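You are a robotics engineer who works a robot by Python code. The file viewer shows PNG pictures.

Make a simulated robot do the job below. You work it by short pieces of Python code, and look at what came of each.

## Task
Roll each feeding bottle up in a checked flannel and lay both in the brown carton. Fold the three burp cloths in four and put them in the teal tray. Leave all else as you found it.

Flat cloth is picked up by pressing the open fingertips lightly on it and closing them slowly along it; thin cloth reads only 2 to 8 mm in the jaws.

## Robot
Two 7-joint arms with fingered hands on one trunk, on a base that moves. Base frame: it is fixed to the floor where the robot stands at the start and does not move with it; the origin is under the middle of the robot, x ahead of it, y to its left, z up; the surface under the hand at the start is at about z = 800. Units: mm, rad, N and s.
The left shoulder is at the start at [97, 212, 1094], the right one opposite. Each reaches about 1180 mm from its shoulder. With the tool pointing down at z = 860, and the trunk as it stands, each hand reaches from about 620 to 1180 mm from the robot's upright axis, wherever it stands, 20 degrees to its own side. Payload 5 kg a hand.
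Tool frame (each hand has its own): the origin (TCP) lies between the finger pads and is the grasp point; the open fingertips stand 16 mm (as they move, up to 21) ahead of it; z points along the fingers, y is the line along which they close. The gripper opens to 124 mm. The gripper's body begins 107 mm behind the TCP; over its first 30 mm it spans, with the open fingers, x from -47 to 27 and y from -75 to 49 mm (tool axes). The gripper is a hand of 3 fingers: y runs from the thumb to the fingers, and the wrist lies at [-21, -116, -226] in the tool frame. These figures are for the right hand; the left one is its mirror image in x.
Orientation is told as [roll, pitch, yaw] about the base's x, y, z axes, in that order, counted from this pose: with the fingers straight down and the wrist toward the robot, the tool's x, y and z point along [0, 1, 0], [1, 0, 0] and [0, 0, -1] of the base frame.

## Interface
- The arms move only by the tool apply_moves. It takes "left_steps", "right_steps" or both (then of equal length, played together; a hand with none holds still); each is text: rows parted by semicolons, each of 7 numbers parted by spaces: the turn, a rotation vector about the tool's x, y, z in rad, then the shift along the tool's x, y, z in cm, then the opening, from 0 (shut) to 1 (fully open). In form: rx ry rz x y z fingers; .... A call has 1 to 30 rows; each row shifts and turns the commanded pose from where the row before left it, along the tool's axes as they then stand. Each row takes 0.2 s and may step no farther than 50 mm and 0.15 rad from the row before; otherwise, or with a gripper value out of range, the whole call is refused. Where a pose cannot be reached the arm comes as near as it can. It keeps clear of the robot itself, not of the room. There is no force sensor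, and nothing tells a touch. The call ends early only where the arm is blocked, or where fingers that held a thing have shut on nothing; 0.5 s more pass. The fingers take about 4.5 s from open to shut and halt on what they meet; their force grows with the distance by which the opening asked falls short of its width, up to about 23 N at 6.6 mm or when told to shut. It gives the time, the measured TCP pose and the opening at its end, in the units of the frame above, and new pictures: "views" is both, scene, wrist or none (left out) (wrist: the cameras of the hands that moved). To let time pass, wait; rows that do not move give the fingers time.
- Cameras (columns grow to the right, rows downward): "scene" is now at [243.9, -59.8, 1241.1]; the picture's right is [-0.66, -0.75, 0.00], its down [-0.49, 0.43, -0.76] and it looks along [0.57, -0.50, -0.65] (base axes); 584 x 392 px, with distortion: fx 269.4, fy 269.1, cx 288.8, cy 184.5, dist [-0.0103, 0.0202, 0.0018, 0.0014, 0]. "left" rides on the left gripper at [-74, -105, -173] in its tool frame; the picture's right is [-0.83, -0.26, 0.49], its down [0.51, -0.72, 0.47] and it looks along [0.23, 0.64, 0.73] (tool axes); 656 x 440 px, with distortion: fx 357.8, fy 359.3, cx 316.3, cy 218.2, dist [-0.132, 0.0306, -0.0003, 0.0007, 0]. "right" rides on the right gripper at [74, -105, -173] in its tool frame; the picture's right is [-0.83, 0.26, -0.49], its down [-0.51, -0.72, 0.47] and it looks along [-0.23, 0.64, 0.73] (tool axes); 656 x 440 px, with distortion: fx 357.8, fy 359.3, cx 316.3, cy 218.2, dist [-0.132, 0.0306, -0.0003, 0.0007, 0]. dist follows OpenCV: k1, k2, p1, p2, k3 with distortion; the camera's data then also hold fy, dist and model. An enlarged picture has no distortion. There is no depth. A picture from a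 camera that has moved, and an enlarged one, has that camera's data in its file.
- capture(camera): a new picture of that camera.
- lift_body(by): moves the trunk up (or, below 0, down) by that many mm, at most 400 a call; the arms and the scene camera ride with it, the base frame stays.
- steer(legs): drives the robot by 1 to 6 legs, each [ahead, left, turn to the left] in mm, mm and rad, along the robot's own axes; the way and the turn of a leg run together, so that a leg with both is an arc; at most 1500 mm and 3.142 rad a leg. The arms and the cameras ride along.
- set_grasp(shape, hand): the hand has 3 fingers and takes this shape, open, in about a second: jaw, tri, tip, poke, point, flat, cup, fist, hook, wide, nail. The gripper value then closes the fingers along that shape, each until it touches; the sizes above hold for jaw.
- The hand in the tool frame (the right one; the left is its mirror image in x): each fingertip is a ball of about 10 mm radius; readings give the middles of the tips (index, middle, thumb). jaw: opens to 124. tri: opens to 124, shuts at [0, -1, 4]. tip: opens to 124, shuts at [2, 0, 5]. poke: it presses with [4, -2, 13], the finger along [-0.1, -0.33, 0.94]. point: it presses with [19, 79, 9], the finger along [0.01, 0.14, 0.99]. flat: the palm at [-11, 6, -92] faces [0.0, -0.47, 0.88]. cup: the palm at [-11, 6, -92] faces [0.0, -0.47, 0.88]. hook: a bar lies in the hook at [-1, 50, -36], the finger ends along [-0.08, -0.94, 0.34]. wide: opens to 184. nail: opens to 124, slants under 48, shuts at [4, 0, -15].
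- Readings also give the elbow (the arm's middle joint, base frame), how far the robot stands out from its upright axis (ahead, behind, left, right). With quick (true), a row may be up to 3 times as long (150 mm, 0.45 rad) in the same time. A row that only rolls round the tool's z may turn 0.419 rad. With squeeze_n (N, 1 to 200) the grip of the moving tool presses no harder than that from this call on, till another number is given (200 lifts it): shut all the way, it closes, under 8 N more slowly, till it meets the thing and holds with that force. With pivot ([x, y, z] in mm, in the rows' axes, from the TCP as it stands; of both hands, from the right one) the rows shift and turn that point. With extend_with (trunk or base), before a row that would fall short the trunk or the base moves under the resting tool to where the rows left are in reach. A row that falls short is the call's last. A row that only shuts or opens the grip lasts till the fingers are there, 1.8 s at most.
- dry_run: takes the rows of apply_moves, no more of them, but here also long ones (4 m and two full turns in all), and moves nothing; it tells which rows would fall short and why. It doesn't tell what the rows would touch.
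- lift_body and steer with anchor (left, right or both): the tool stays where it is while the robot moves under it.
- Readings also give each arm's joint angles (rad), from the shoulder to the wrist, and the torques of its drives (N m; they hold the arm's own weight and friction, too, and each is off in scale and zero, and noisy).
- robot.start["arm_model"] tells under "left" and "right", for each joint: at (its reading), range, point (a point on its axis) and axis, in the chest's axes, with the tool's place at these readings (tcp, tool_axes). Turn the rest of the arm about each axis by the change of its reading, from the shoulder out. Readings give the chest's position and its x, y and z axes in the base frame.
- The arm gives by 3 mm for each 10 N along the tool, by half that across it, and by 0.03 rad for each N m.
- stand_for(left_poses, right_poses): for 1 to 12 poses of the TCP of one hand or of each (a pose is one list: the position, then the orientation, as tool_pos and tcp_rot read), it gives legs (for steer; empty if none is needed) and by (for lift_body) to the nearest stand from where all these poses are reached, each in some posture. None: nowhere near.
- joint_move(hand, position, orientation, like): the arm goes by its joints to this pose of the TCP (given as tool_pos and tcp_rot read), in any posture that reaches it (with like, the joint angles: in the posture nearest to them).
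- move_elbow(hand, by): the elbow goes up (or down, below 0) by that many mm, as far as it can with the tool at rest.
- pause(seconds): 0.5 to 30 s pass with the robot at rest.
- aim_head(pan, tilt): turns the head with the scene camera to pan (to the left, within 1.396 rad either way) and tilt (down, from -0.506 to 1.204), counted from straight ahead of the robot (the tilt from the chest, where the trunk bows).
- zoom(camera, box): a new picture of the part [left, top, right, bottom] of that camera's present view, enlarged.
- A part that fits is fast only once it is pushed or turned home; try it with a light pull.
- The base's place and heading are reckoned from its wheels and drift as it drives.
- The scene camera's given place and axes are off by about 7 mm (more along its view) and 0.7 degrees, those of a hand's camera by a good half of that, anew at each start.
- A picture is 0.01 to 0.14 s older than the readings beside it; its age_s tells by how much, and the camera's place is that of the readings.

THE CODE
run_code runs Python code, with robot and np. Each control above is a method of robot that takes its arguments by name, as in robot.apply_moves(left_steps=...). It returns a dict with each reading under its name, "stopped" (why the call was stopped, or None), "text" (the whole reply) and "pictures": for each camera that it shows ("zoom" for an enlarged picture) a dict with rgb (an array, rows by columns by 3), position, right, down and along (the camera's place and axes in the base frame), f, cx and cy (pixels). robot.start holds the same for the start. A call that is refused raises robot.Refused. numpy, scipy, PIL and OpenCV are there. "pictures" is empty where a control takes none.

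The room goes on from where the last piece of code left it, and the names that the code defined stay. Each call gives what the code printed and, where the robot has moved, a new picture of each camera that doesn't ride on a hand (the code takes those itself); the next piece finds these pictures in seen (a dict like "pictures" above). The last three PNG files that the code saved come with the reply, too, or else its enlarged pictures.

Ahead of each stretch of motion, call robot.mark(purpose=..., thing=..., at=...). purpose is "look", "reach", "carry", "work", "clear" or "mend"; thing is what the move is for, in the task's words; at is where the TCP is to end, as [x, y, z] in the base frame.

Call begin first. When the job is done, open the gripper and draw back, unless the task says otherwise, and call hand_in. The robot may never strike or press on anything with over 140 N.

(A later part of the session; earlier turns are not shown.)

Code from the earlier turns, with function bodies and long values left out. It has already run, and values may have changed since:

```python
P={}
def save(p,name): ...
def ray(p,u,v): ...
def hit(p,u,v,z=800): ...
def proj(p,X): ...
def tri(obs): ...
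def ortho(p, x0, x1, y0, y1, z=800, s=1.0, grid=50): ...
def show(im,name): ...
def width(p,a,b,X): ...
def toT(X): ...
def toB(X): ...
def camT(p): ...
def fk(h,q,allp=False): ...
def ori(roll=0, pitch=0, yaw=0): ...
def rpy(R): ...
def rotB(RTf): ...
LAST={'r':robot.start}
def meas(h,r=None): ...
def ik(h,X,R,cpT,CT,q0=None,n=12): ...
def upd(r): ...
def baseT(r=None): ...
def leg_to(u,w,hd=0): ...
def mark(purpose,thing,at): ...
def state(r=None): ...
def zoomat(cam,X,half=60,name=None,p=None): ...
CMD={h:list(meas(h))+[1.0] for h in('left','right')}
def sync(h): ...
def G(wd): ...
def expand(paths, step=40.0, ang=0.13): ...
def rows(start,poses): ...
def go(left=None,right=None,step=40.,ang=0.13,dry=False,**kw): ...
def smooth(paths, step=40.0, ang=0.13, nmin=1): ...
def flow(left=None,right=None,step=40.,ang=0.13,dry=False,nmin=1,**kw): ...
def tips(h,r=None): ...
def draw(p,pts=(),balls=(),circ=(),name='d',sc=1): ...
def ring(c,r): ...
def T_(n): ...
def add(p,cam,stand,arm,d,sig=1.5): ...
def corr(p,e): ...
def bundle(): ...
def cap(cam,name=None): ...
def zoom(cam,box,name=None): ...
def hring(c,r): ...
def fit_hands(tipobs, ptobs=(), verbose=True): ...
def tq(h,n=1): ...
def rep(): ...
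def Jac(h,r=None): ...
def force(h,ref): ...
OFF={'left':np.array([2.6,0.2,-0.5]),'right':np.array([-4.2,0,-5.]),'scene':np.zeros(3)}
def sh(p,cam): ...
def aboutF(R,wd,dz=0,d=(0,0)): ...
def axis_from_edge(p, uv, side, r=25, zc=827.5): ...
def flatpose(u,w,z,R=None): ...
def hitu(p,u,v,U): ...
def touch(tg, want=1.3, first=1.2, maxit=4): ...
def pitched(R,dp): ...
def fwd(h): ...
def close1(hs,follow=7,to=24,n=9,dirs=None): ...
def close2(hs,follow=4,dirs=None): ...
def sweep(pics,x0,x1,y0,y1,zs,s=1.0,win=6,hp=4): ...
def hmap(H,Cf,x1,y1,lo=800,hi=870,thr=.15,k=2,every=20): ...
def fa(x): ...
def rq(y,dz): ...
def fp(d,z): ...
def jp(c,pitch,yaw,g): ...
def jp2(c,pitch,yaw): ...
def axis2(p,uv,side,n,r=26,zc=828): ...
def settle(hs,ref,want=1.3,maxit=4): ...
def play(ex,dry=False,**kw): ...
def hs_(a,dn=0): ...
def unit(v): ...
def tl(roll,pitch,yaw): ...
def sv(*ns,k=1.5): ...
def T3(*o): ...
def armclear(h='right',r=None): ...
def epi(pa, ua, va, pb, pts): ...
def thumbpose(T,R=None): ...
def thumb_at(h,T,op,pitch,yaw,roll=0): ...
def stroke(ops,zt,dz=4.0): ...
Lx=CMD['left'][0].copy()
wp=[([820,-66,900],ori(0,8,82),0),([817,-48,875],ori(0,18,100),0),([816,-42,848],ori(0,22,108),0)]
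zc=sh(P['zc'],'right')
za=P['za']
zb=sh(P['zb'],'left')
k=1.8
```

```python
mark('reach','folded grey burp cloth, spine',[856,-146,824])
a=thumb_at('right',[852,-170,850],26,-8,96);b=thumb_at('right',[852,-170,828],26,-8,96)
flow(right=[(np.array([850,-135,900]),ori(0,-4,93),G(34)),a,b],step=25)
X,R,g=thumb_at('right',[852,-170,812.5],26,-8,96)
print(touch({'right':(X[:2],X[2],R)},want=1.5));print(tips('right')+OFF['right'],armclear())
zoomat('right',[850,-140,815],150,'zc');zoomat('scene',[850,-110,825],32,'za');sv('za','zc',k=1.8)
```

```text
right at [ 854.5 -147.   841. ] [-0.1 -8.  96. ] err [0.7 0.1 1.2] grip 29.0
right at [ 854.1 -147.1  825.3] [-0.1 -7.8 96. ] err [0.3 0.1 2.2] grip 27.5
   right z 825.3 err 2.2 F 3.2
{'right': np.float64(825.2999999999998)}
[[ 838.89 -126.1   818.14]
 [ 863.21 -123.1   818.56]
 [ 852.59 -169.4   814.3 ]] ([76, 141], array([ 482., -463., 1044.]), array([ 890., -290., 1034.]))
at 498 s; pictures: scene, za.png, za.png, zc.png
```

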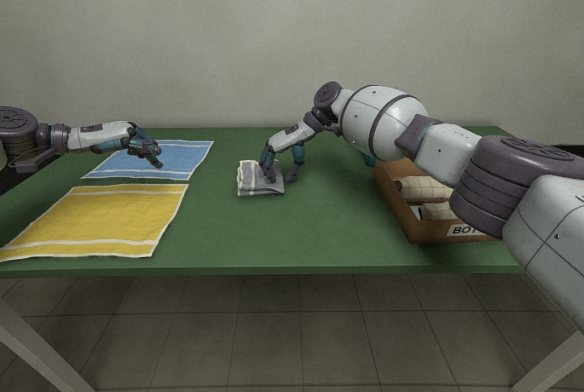

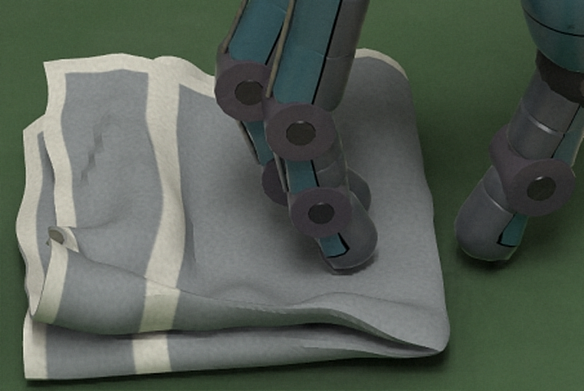

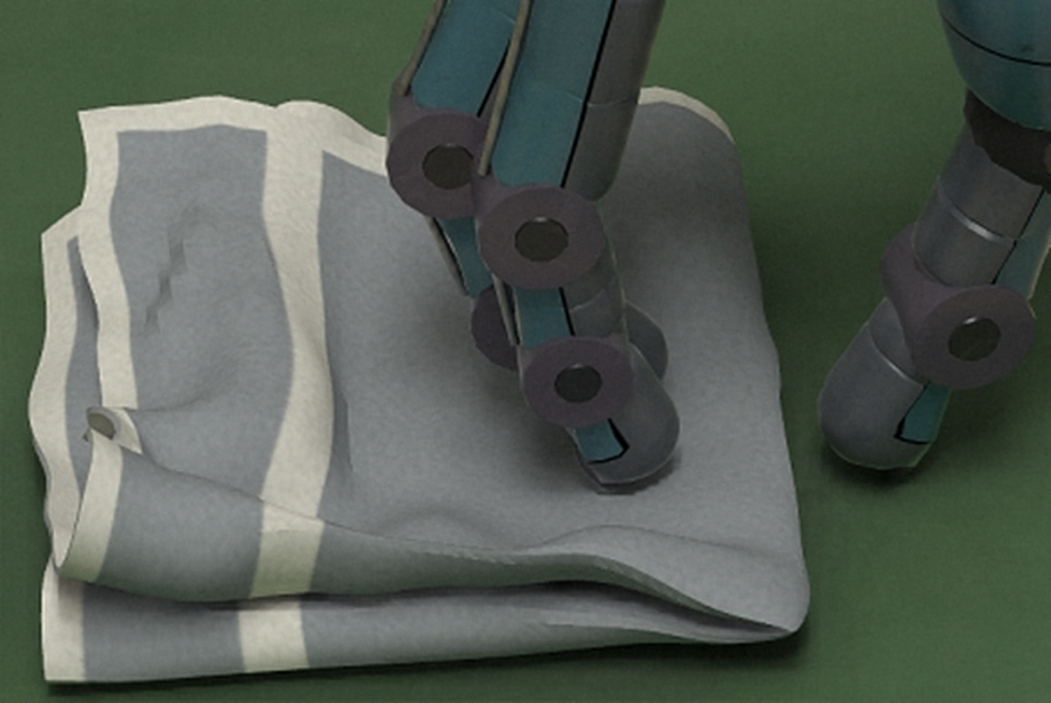

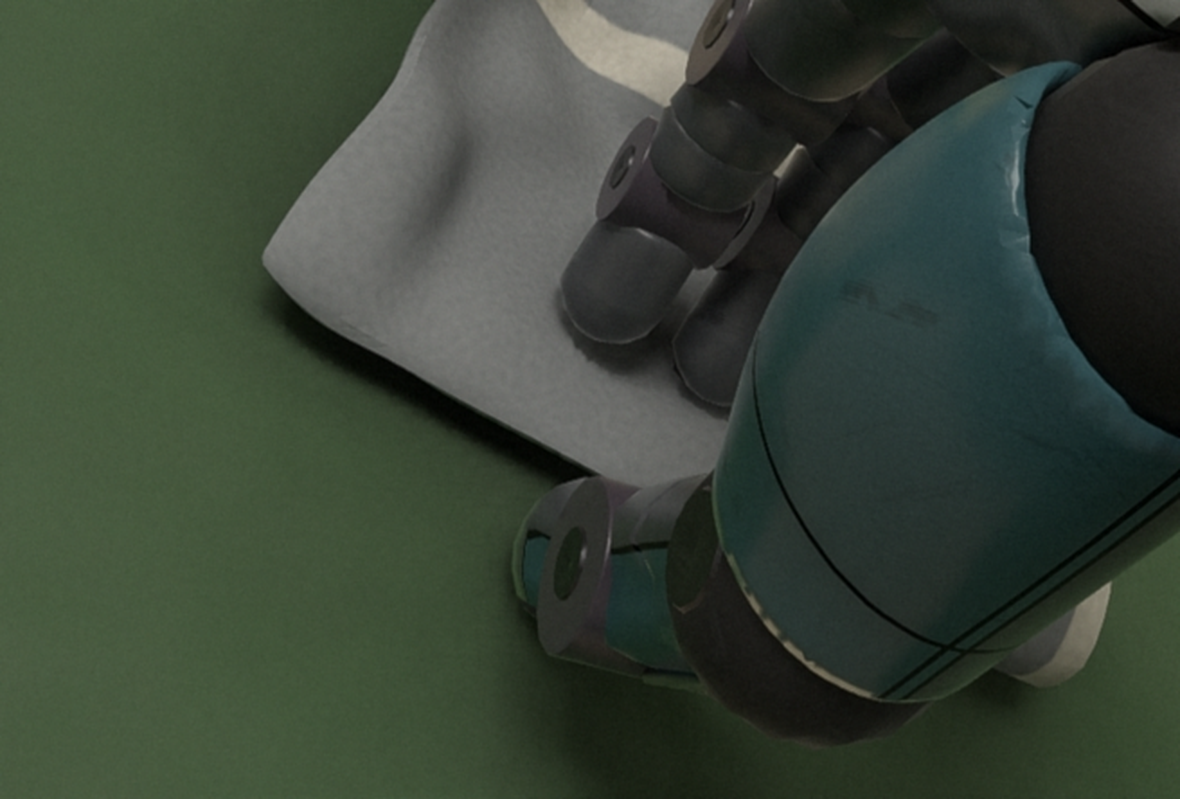

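```python
mark('work','folded grey burp cloth, spine',[853,-139,824])
X=CMD['right'][0].copy();f=fwd('right')
go(right=[(X+f*8+[0,0,0.3],ori(0,-11,96),0,7),(X+f*8+[0,0,0.6],None,0,2)],squeeze_n=8)
print(LAST['r']['right_fingertips'])
zoomat('scene',[850,-110,825],32,'zb')
go(right=[(None,None,0,2)],squeeze_n=13)
go(right=[(X+f*14+[0,0,30],ori(0,-16,96),0,3)])
print(LAST['r']['right_fingertips'])
zoomat('right',[850,-130,835],150,'zc');zoomat('scene',[850,-110,835],32,'za');sv('zb','za','zc',k=1.8)
```

```text
right at [ 853.  -140.   824.3] [  0.  -10.9  96.1] err [-0.  -0.8  0.6] grip 9.9
[[8.2, 10.0, 3.9], [-15.7, 11.9, 4.2], [1.7, -9.1, 1.0]]
right at [ 853.  -140.   824.3] [  0.  -10.9  96.1] err [-0.  -0.8  0.6] grip 5.5
right at [ 852.6 -133.6  854.4] [  0.1 -16.   96. ] err [ 0.3 -0.4  1.3] grip 4.3
[[8.1, 9.1, 4.3], [-17.0, 7.1, 2.6], [0.1, -6.6, 1.8]]
at 506 s; pictures: scene, zb.png, za.png, zc.png
```

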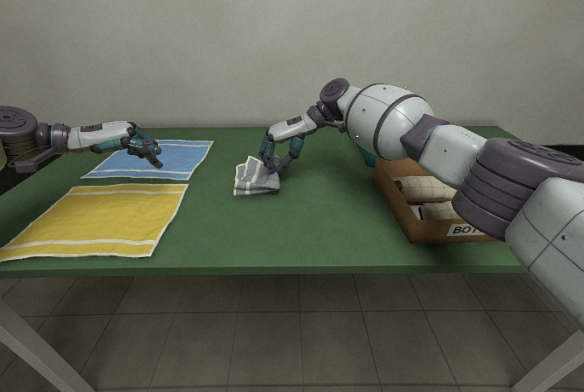

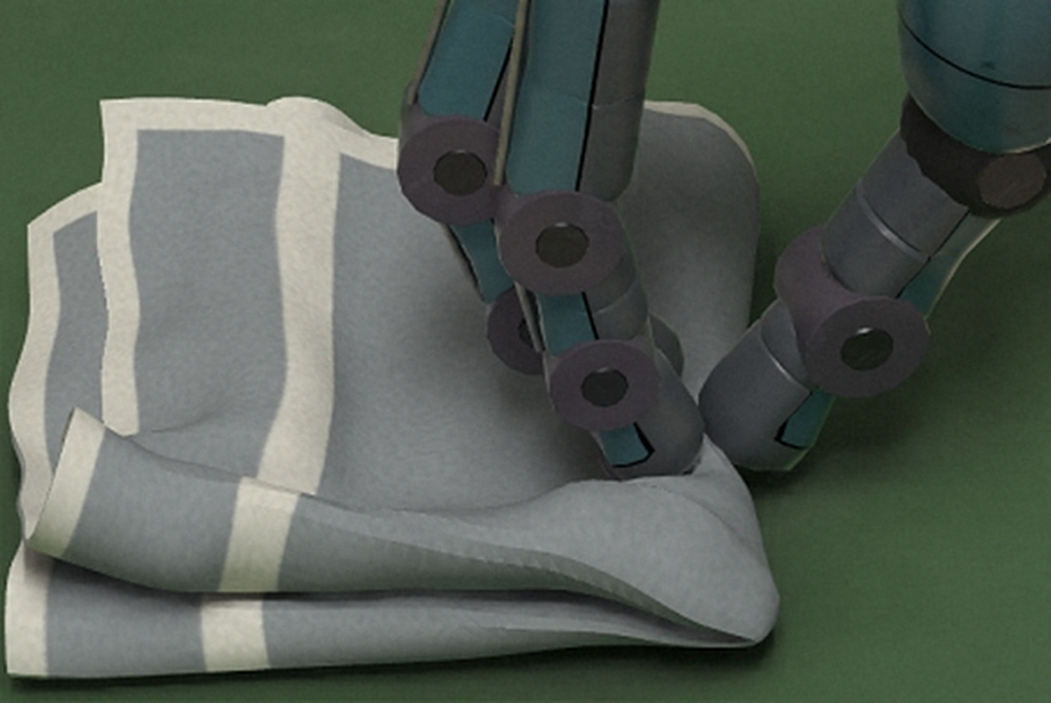

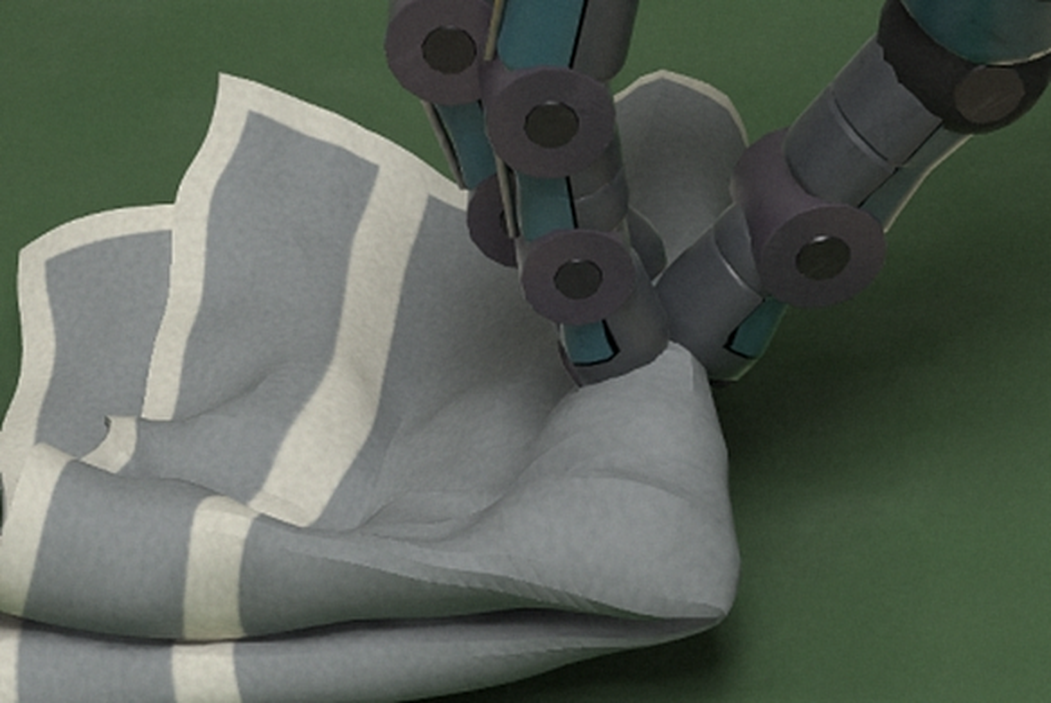

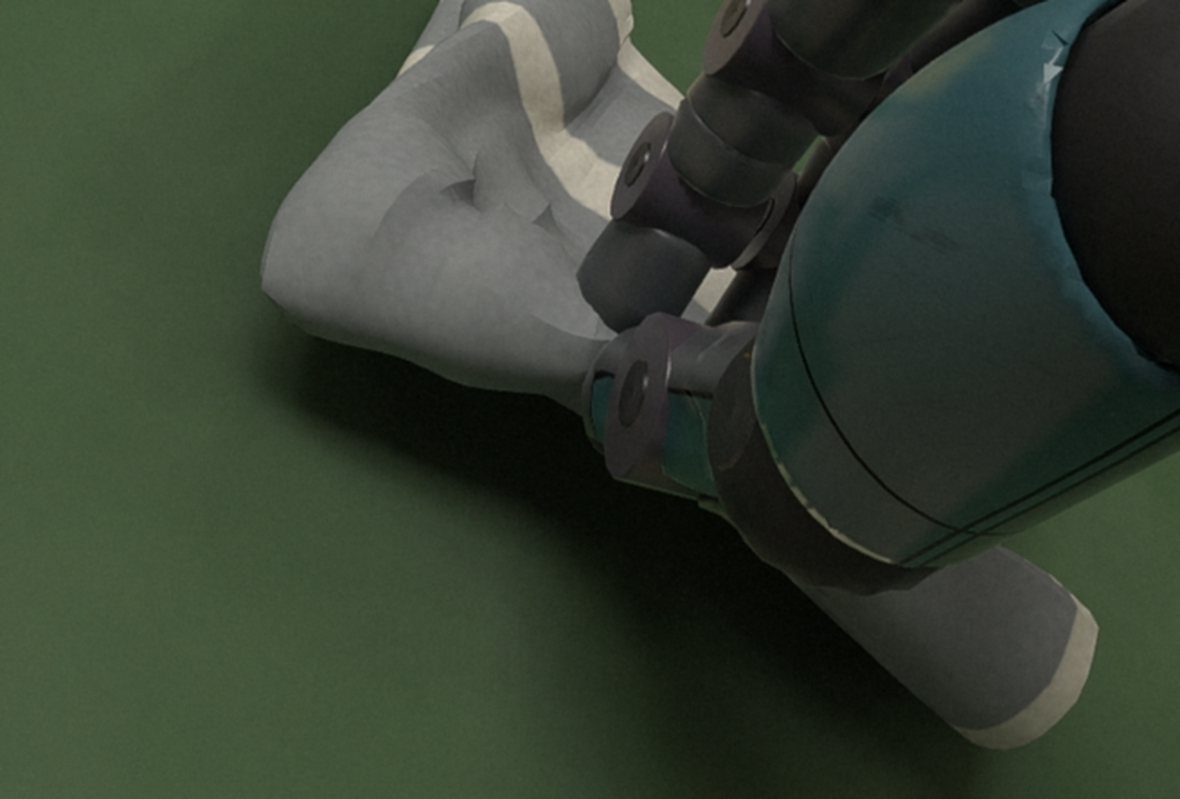

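```python
mark('carry','folded grey burp cloth',[880,-200,1010])
flow(right=[([850,-115,900],ori(0,-22,94),0),([850,-115,960],ori(0,-26,80),0),([870,-170,1005],ori(0,-28,45),0)],step=25)
print(LAST['r']['right_fingertips'],armclear())
zoomat('right',[880,-160,940],200,'zc');zoomat('scene',[880,-160,950],60,'za');zoomat('left',[880,-160,940],110,'zb');sv('zb','za','zc',k=1.5)
```

```text
right at [ 870.  -170.3 1005.7] [  0.1 -27.8  45.3] err [-0.  -0.3  0.7] grip 4.3
[[8.1, 9.1, 4.3], [-17.0, 7.1, 2.6], [0.1, -6.6, 1.8]] ([193, 292], array([ 414., -633., 1179.]), array([ 739., -333., 1152.]))
at 511 s; pictures: scene, zb.png, za.png, zc.png
```

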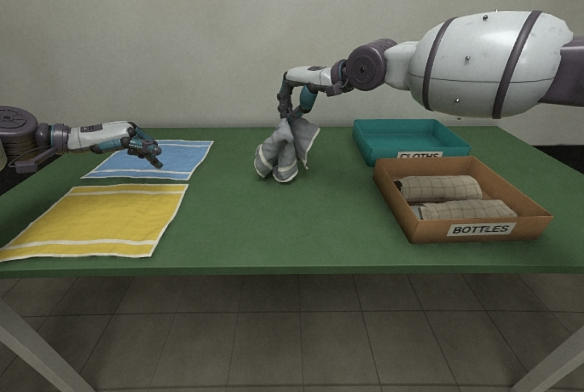

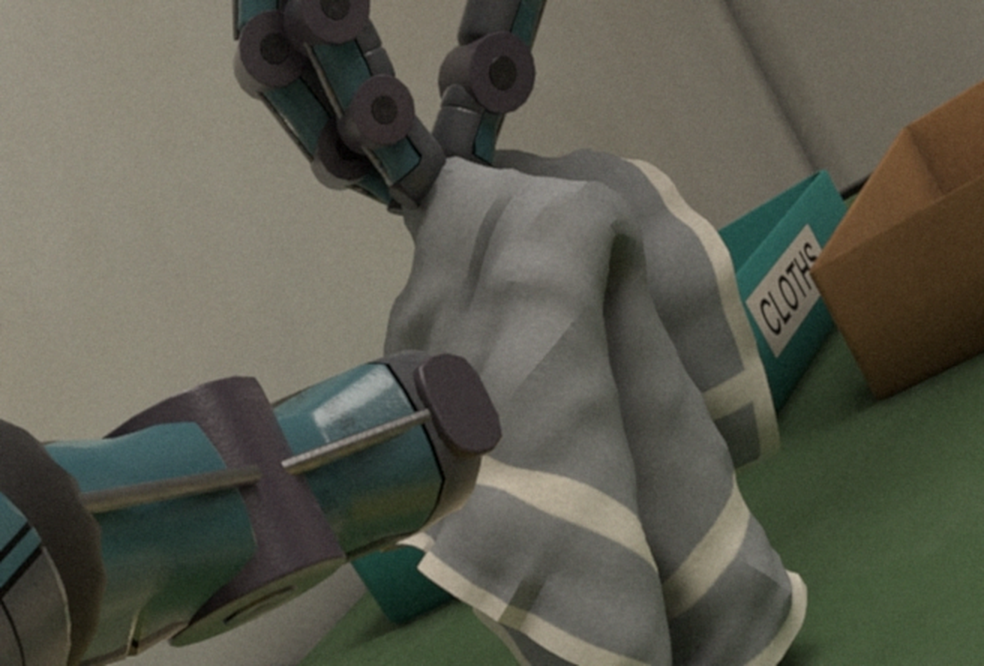

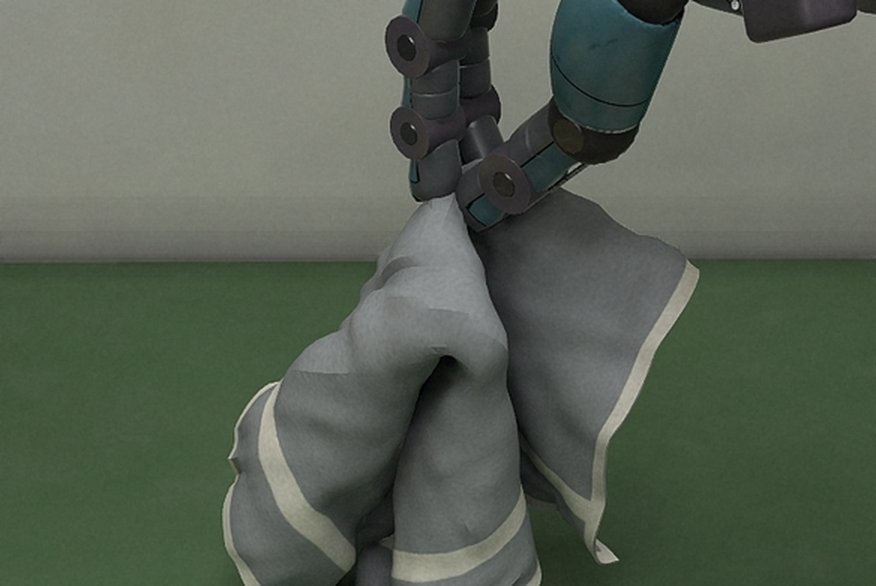

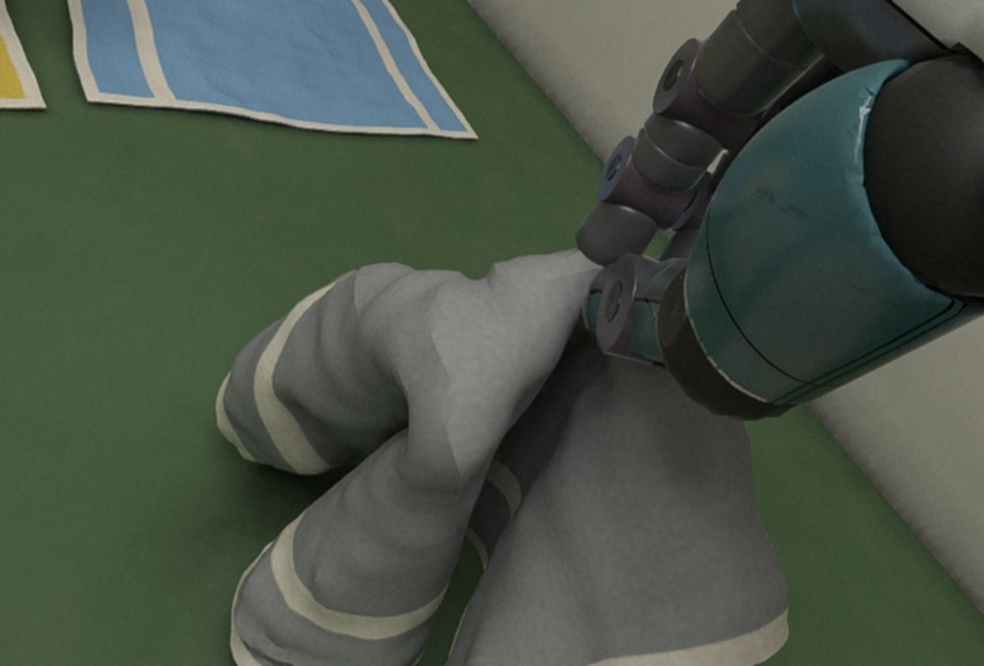

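```python
zoom('scene',[235,95,365,195],'za');cap('left','nl');cap('right','nr');sv('za','nl','nr',k=1.8)
```

```text
at 511 s; pictures: za.png, nl.png, nr.png
```

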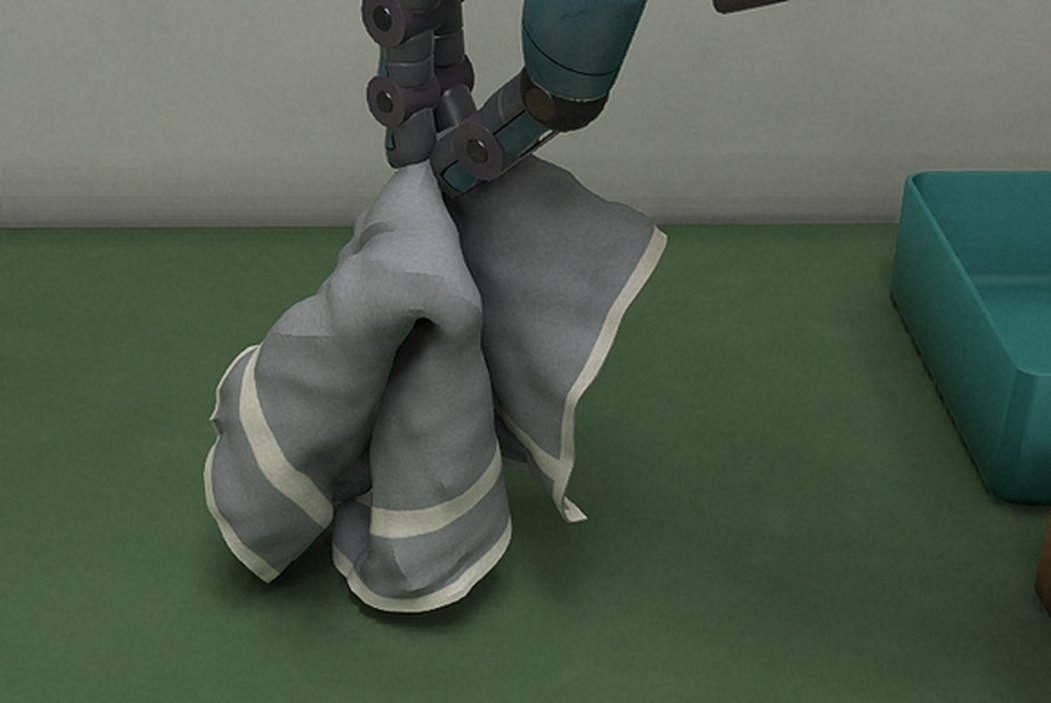

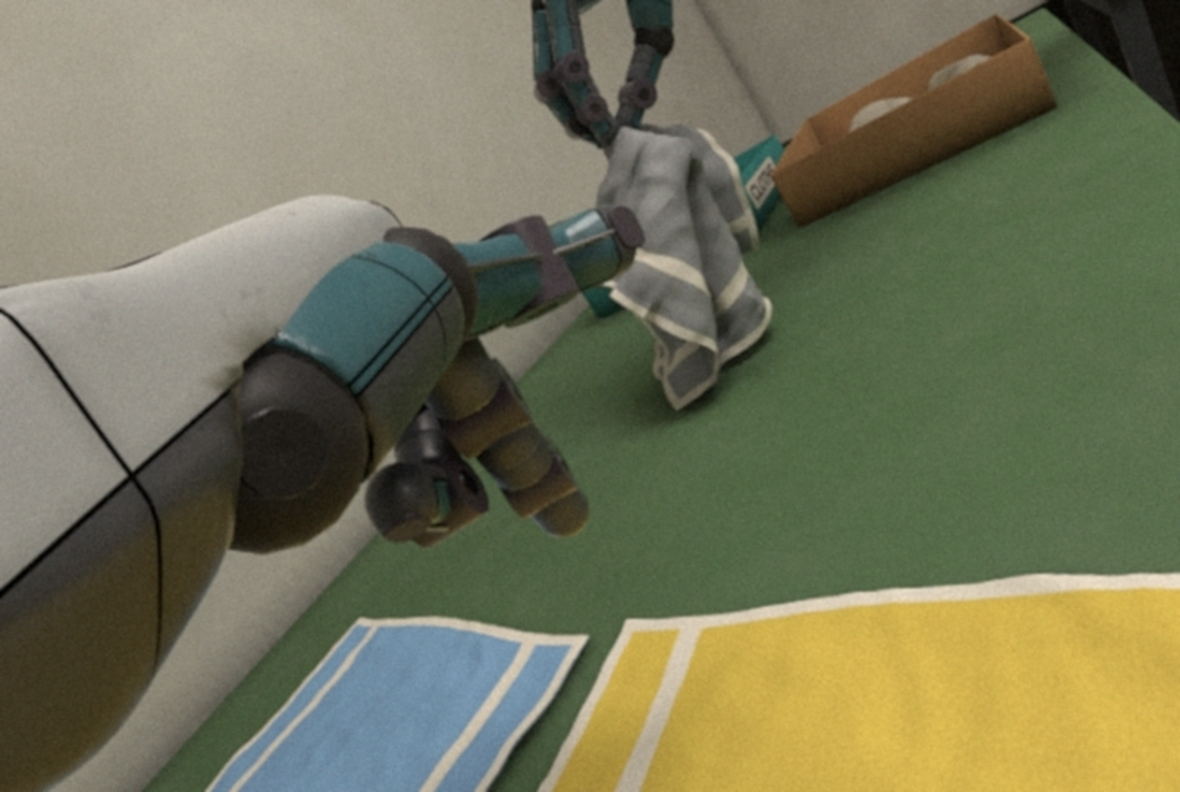

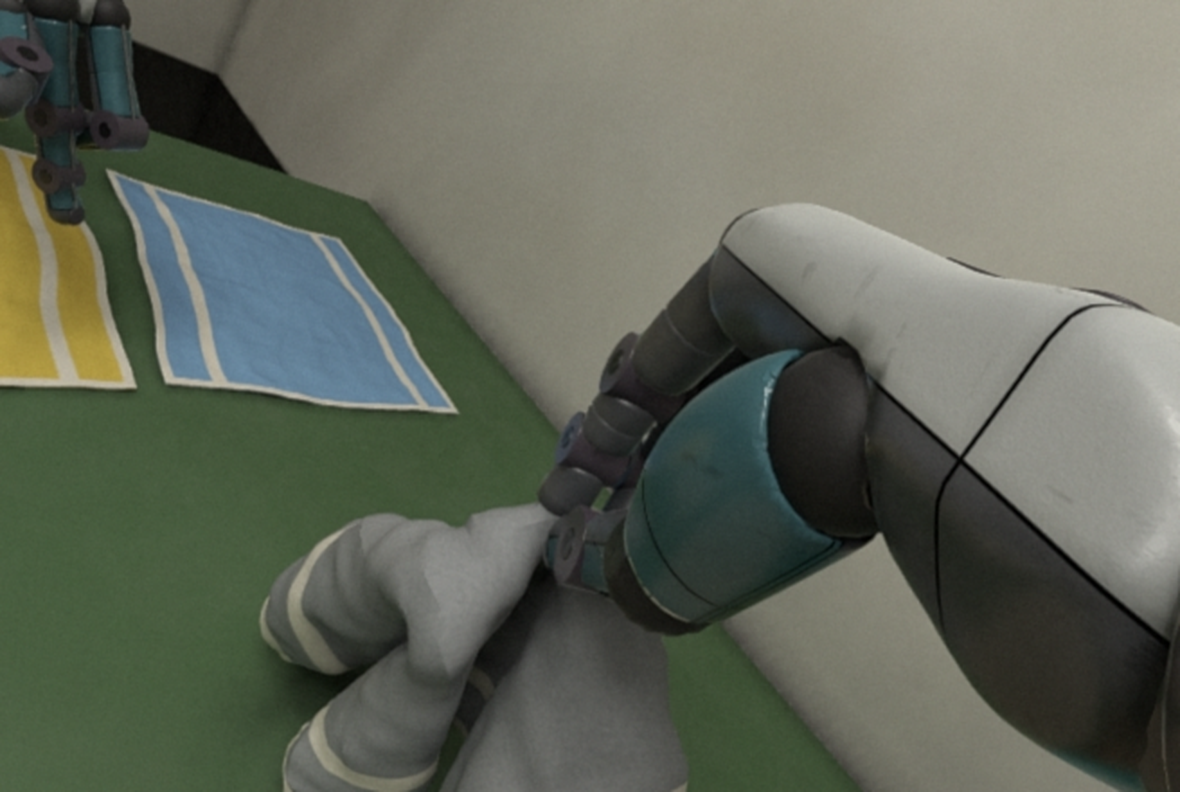

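```python
mark('mend','grey burp cloth (packet came undone)',[800,60,900])
upd(robot.set_grasp(shape='jaw',hand='left'));CMD['left'][2]=1.0
zoom('left',[290,50,500,250],'zb');zoom('scene',[240,110,345,190],'za');zoom('right',[120,260,400,440],'zc');sv('za','zb','zc',k=1.8)
```

```text
at 514 s; pictures: scene, za.png, zb.png, zc.png
```

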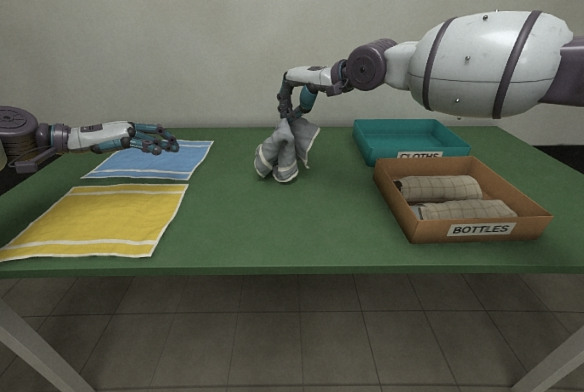

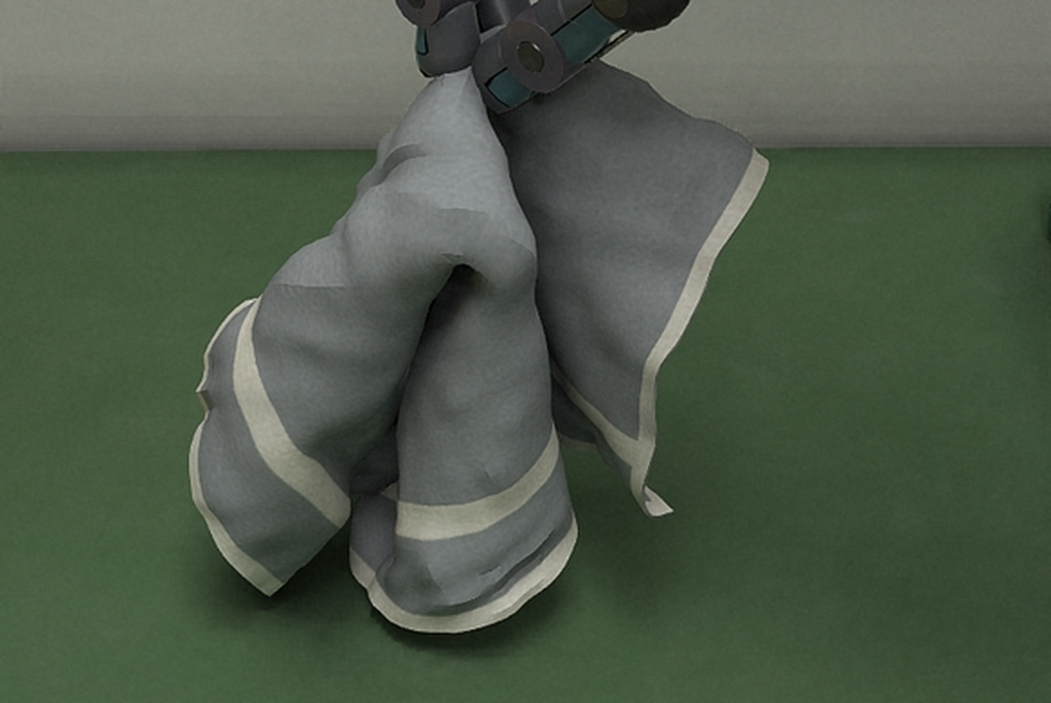

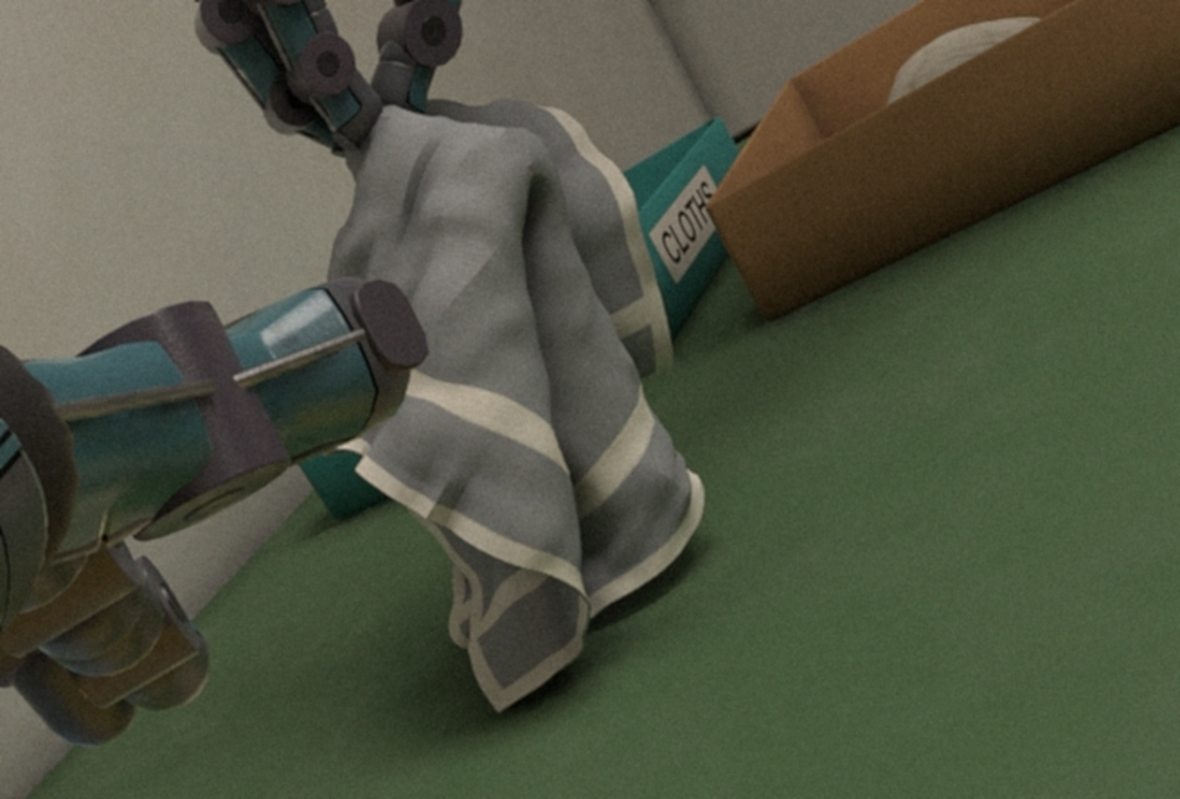

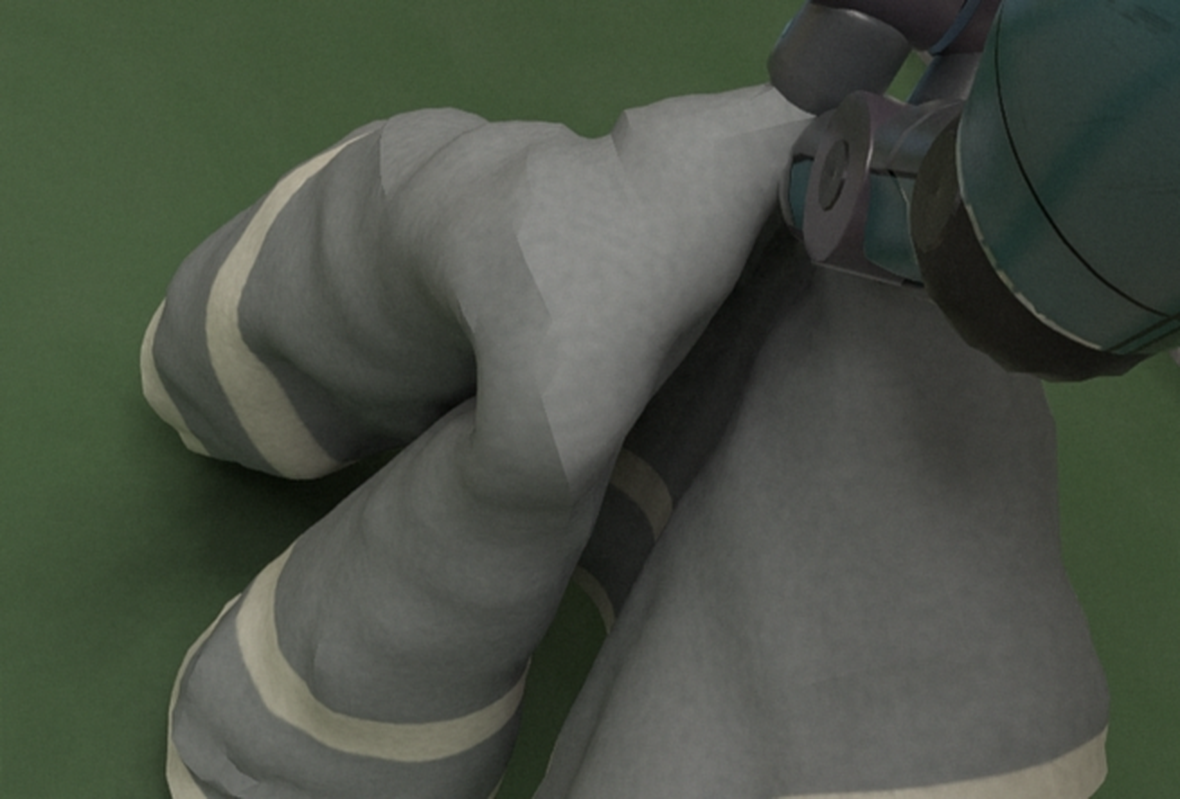

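```python
print(LAST['r']['left_fingertips'],LAST['r']['left_shape'],LAST['r']['left_grip_width'],LAST['r']['stopped'])
zb=sh(P['zb'],'left');zc=sh(P['zc'],'right');za=P['za'];k=1.8
print('inner corner',T3((za,270,596),(zb,499,712)))
print('left lobe edge at fold',T3((za,200,505),(zb,585,590)))
print('kink',T3((za,197,392),(zb,357,470)),T3((za,205,415),(zb,430,517)))
print('right lobe',T3((za,577,530),(zb,704,480)))
print('outer spine tip',T3((za,765,155),(zb,555,108)))
print('centre',T3((za,460,262),(zb,540,175)))
zoom('scene',[90,100,200,175],'zd');sv('zd',k=1.6)
```

```text
[[0.5, 63.4, 5.4], [16.7, 63.2, 6.0], [-59.9, 49.5, -47.0]] jaw 49.3 None
inner corner (array([905.82, -91.44, 790.23]), [5.2, 5.2])
left lobe edge at fold (array([846.64, -75.34, 845.11]), [10.6, 10.6])
kink (array([882.49, -72.83, 893.9 ]), [13.0, 13.0]) (array([876.44, -76.55, 876.8 ]), [2.4, 2.4])
right lobe (array([ 850.94, -197.87,  826.24]), [16.0, 16.0])
outer spine tip (array([ 849.51, -252.98,  966.58]), [8.2, 8.2])
centre (array([ 825.55, -161.61,  949.92]), [2.1, 2.1])
at 516 s; pictures: zd.png, zd.png
```

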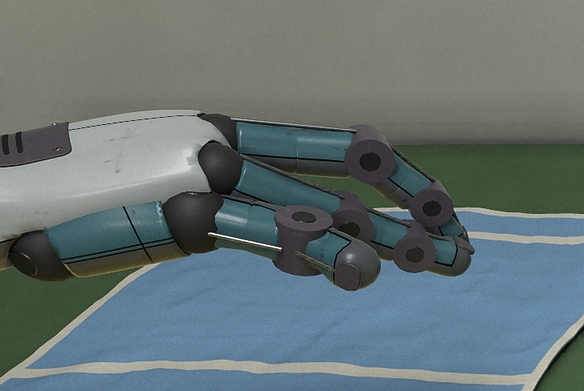

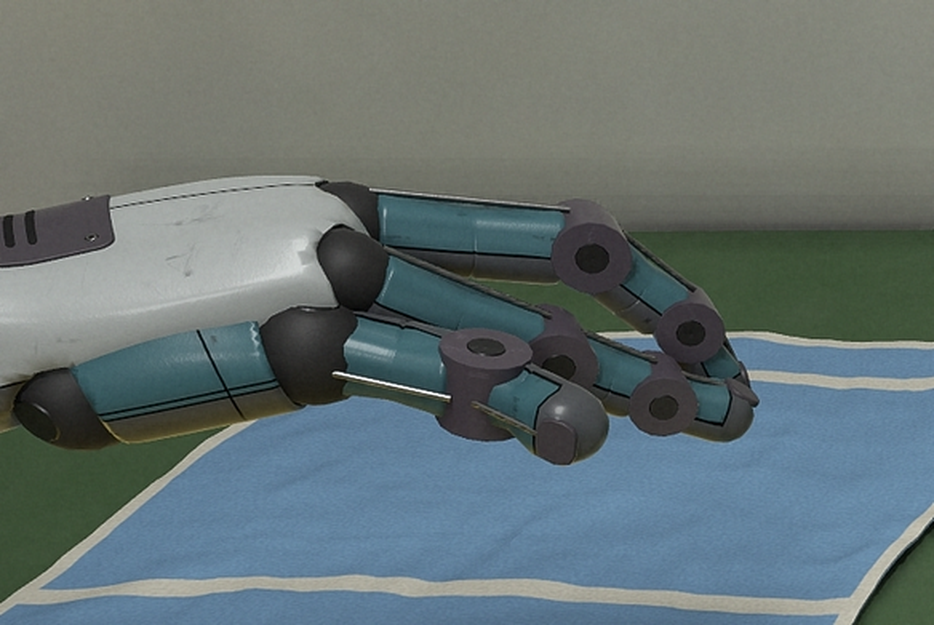

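```python
mark('mend','left thumb caught on the index finger',list(CMD['left'][0]))
upd(robot.set_grasp(shape='flat',hand='left'));print(LAST['r']['left_fingertips'])
upd(robot.set_grasp(shape='jaw',hand='left'));print(LAST['r']['left_fingertips'],LAST['r']['left_grip_width'])
zoom('scene',[90,100,200,175],'zd');sv('zd',k=1.6)
```

```text
[[-15.2, 113.1, -23.0], [15.5, 127.7, -21.1], [-59.7, 55.9, -54.5]]
[[-9.2, 76.3, 2.2], [15.4, 77.6, 5.1], [-12.3, -63.0, 5.0]] 117.7
at 519 s; pictures: scene, zd.png, zd.png
```

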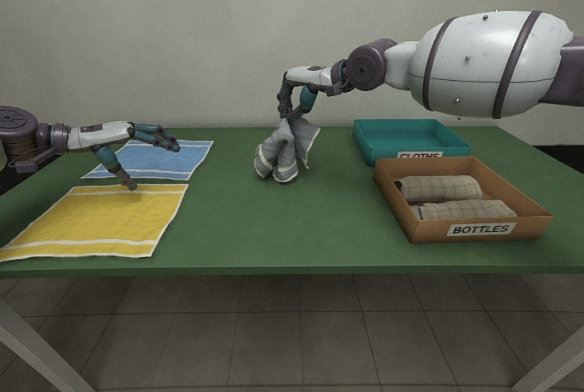

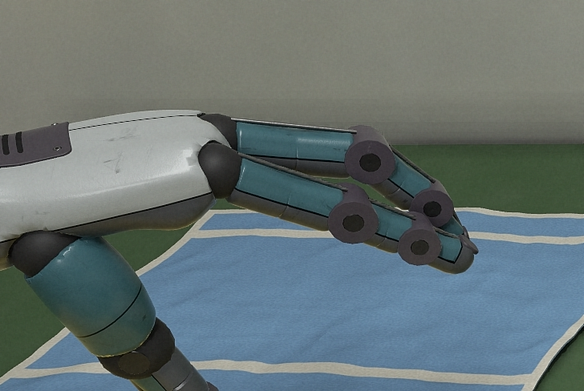

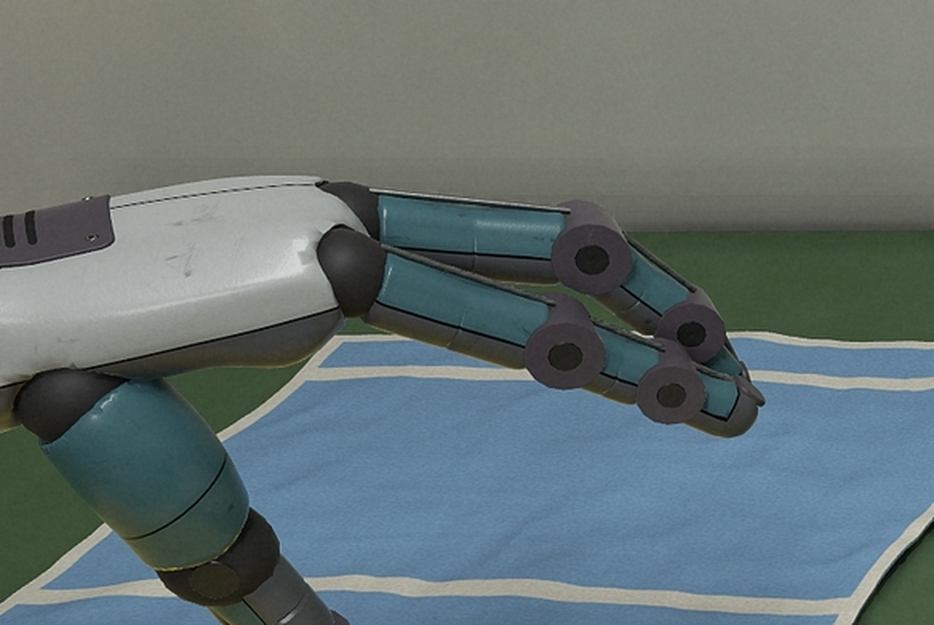

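```python
mark('mend','grey burp cloth corner',[860,30,935])
wl=[([800,130,915],ori(-35,-20,-35),G(80)),([850,50,935],ori(-72,-5,-5),G(45))]
wr=[([850,-175,1060],ori(0,-24,70),0),([830,-180,1115],ori(0,-20,95),0)]
print(flow(left=wl,right=wr,dry=True)['text'])
```

```text
11 rows: every row is in reach
left fingertips at the last pose, as now bent (base frame): [[890.0, -232.0, 948.0], [895.0, -227.0, 925.0], [759.0, -174.0, 928.0]]
right fingertips at the last pose, as now bent (base frame): [[738.0, -401.0, 1115.0], [760.0, -406.0, 1116.0], [742.0, -418.0, 1112.0]]
every row is in reach
left fingertips at the last pose, as now bent (base frame): [[890.0, -232.0, 948.0], [895.0, -227.0, 925.0], [759.0, -174.0, 928.0]]
right fingertips at the last pose, as now bent (base frame): [[738.0, -401.0, 1115.0], [760.0, -406.0, 1116.0], [742.0, -418.0, 1112.0]]
at 520 s; pictures: scene
```

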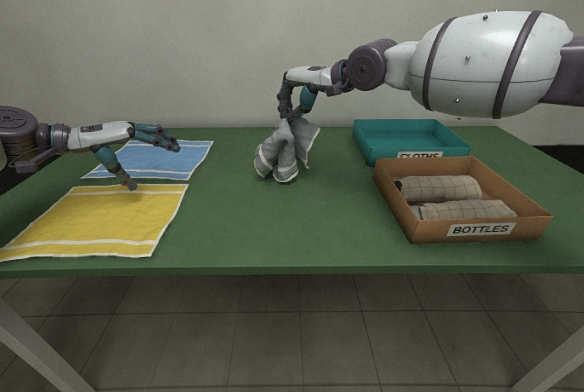

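```python
flow(left=wl,right=wr,step=22,nmin=14)
state();print(LAST['r']['left_fingertips'],LAST['r']['right_fingertips'])
zoomat('scene',[840,-140,1000],85,'za');cap('left','nl');cap('right','nr');sv('za','nl','nr',k=1.8)
```

```text
left at [850.   46.9 934.2] [-72.   -5.1  -5.2] err [-0.  -3.1 -0.8] grip 44.4
right at [ 831.2 -181.  1115.9] [ -0.2 -20.2  95. ] err [ 1.2 -1.   0.9] grip 2.6
left [850.   46.9 934.2] [-72.   -5.1  -5.2] grip 44.4 jaw q [ 1.72  0.87 -1.05  1.27  2.45 -0.7   0.05] elbow [320. 383. 963.]
right [ 831.2 -181.  1115.9] [ -0.2 -20.2  95. ] grip 2.6 jaw q [ 2.32  0.34 -1.32  0.79  2.37 -1.45 -1.13] elbow [ 469. -514. 1165.]
t 525.3 base (array([ -86.99, -169.36]), np.float64(-0.004402838989451652)) chest [  -3. -173. 1109.]
[[-9.3, 31.1, 4.8], [15.2, 30.4, 3.7], [-0.4, -33.5, 4.1]] [[8.5, 8.6, 3.9], [-15.5, 8.6, 3.0], [-0.3, -6.5, 2.2]]
at 527 s; pictures: scene, za.png, nl.png, nr.png
```

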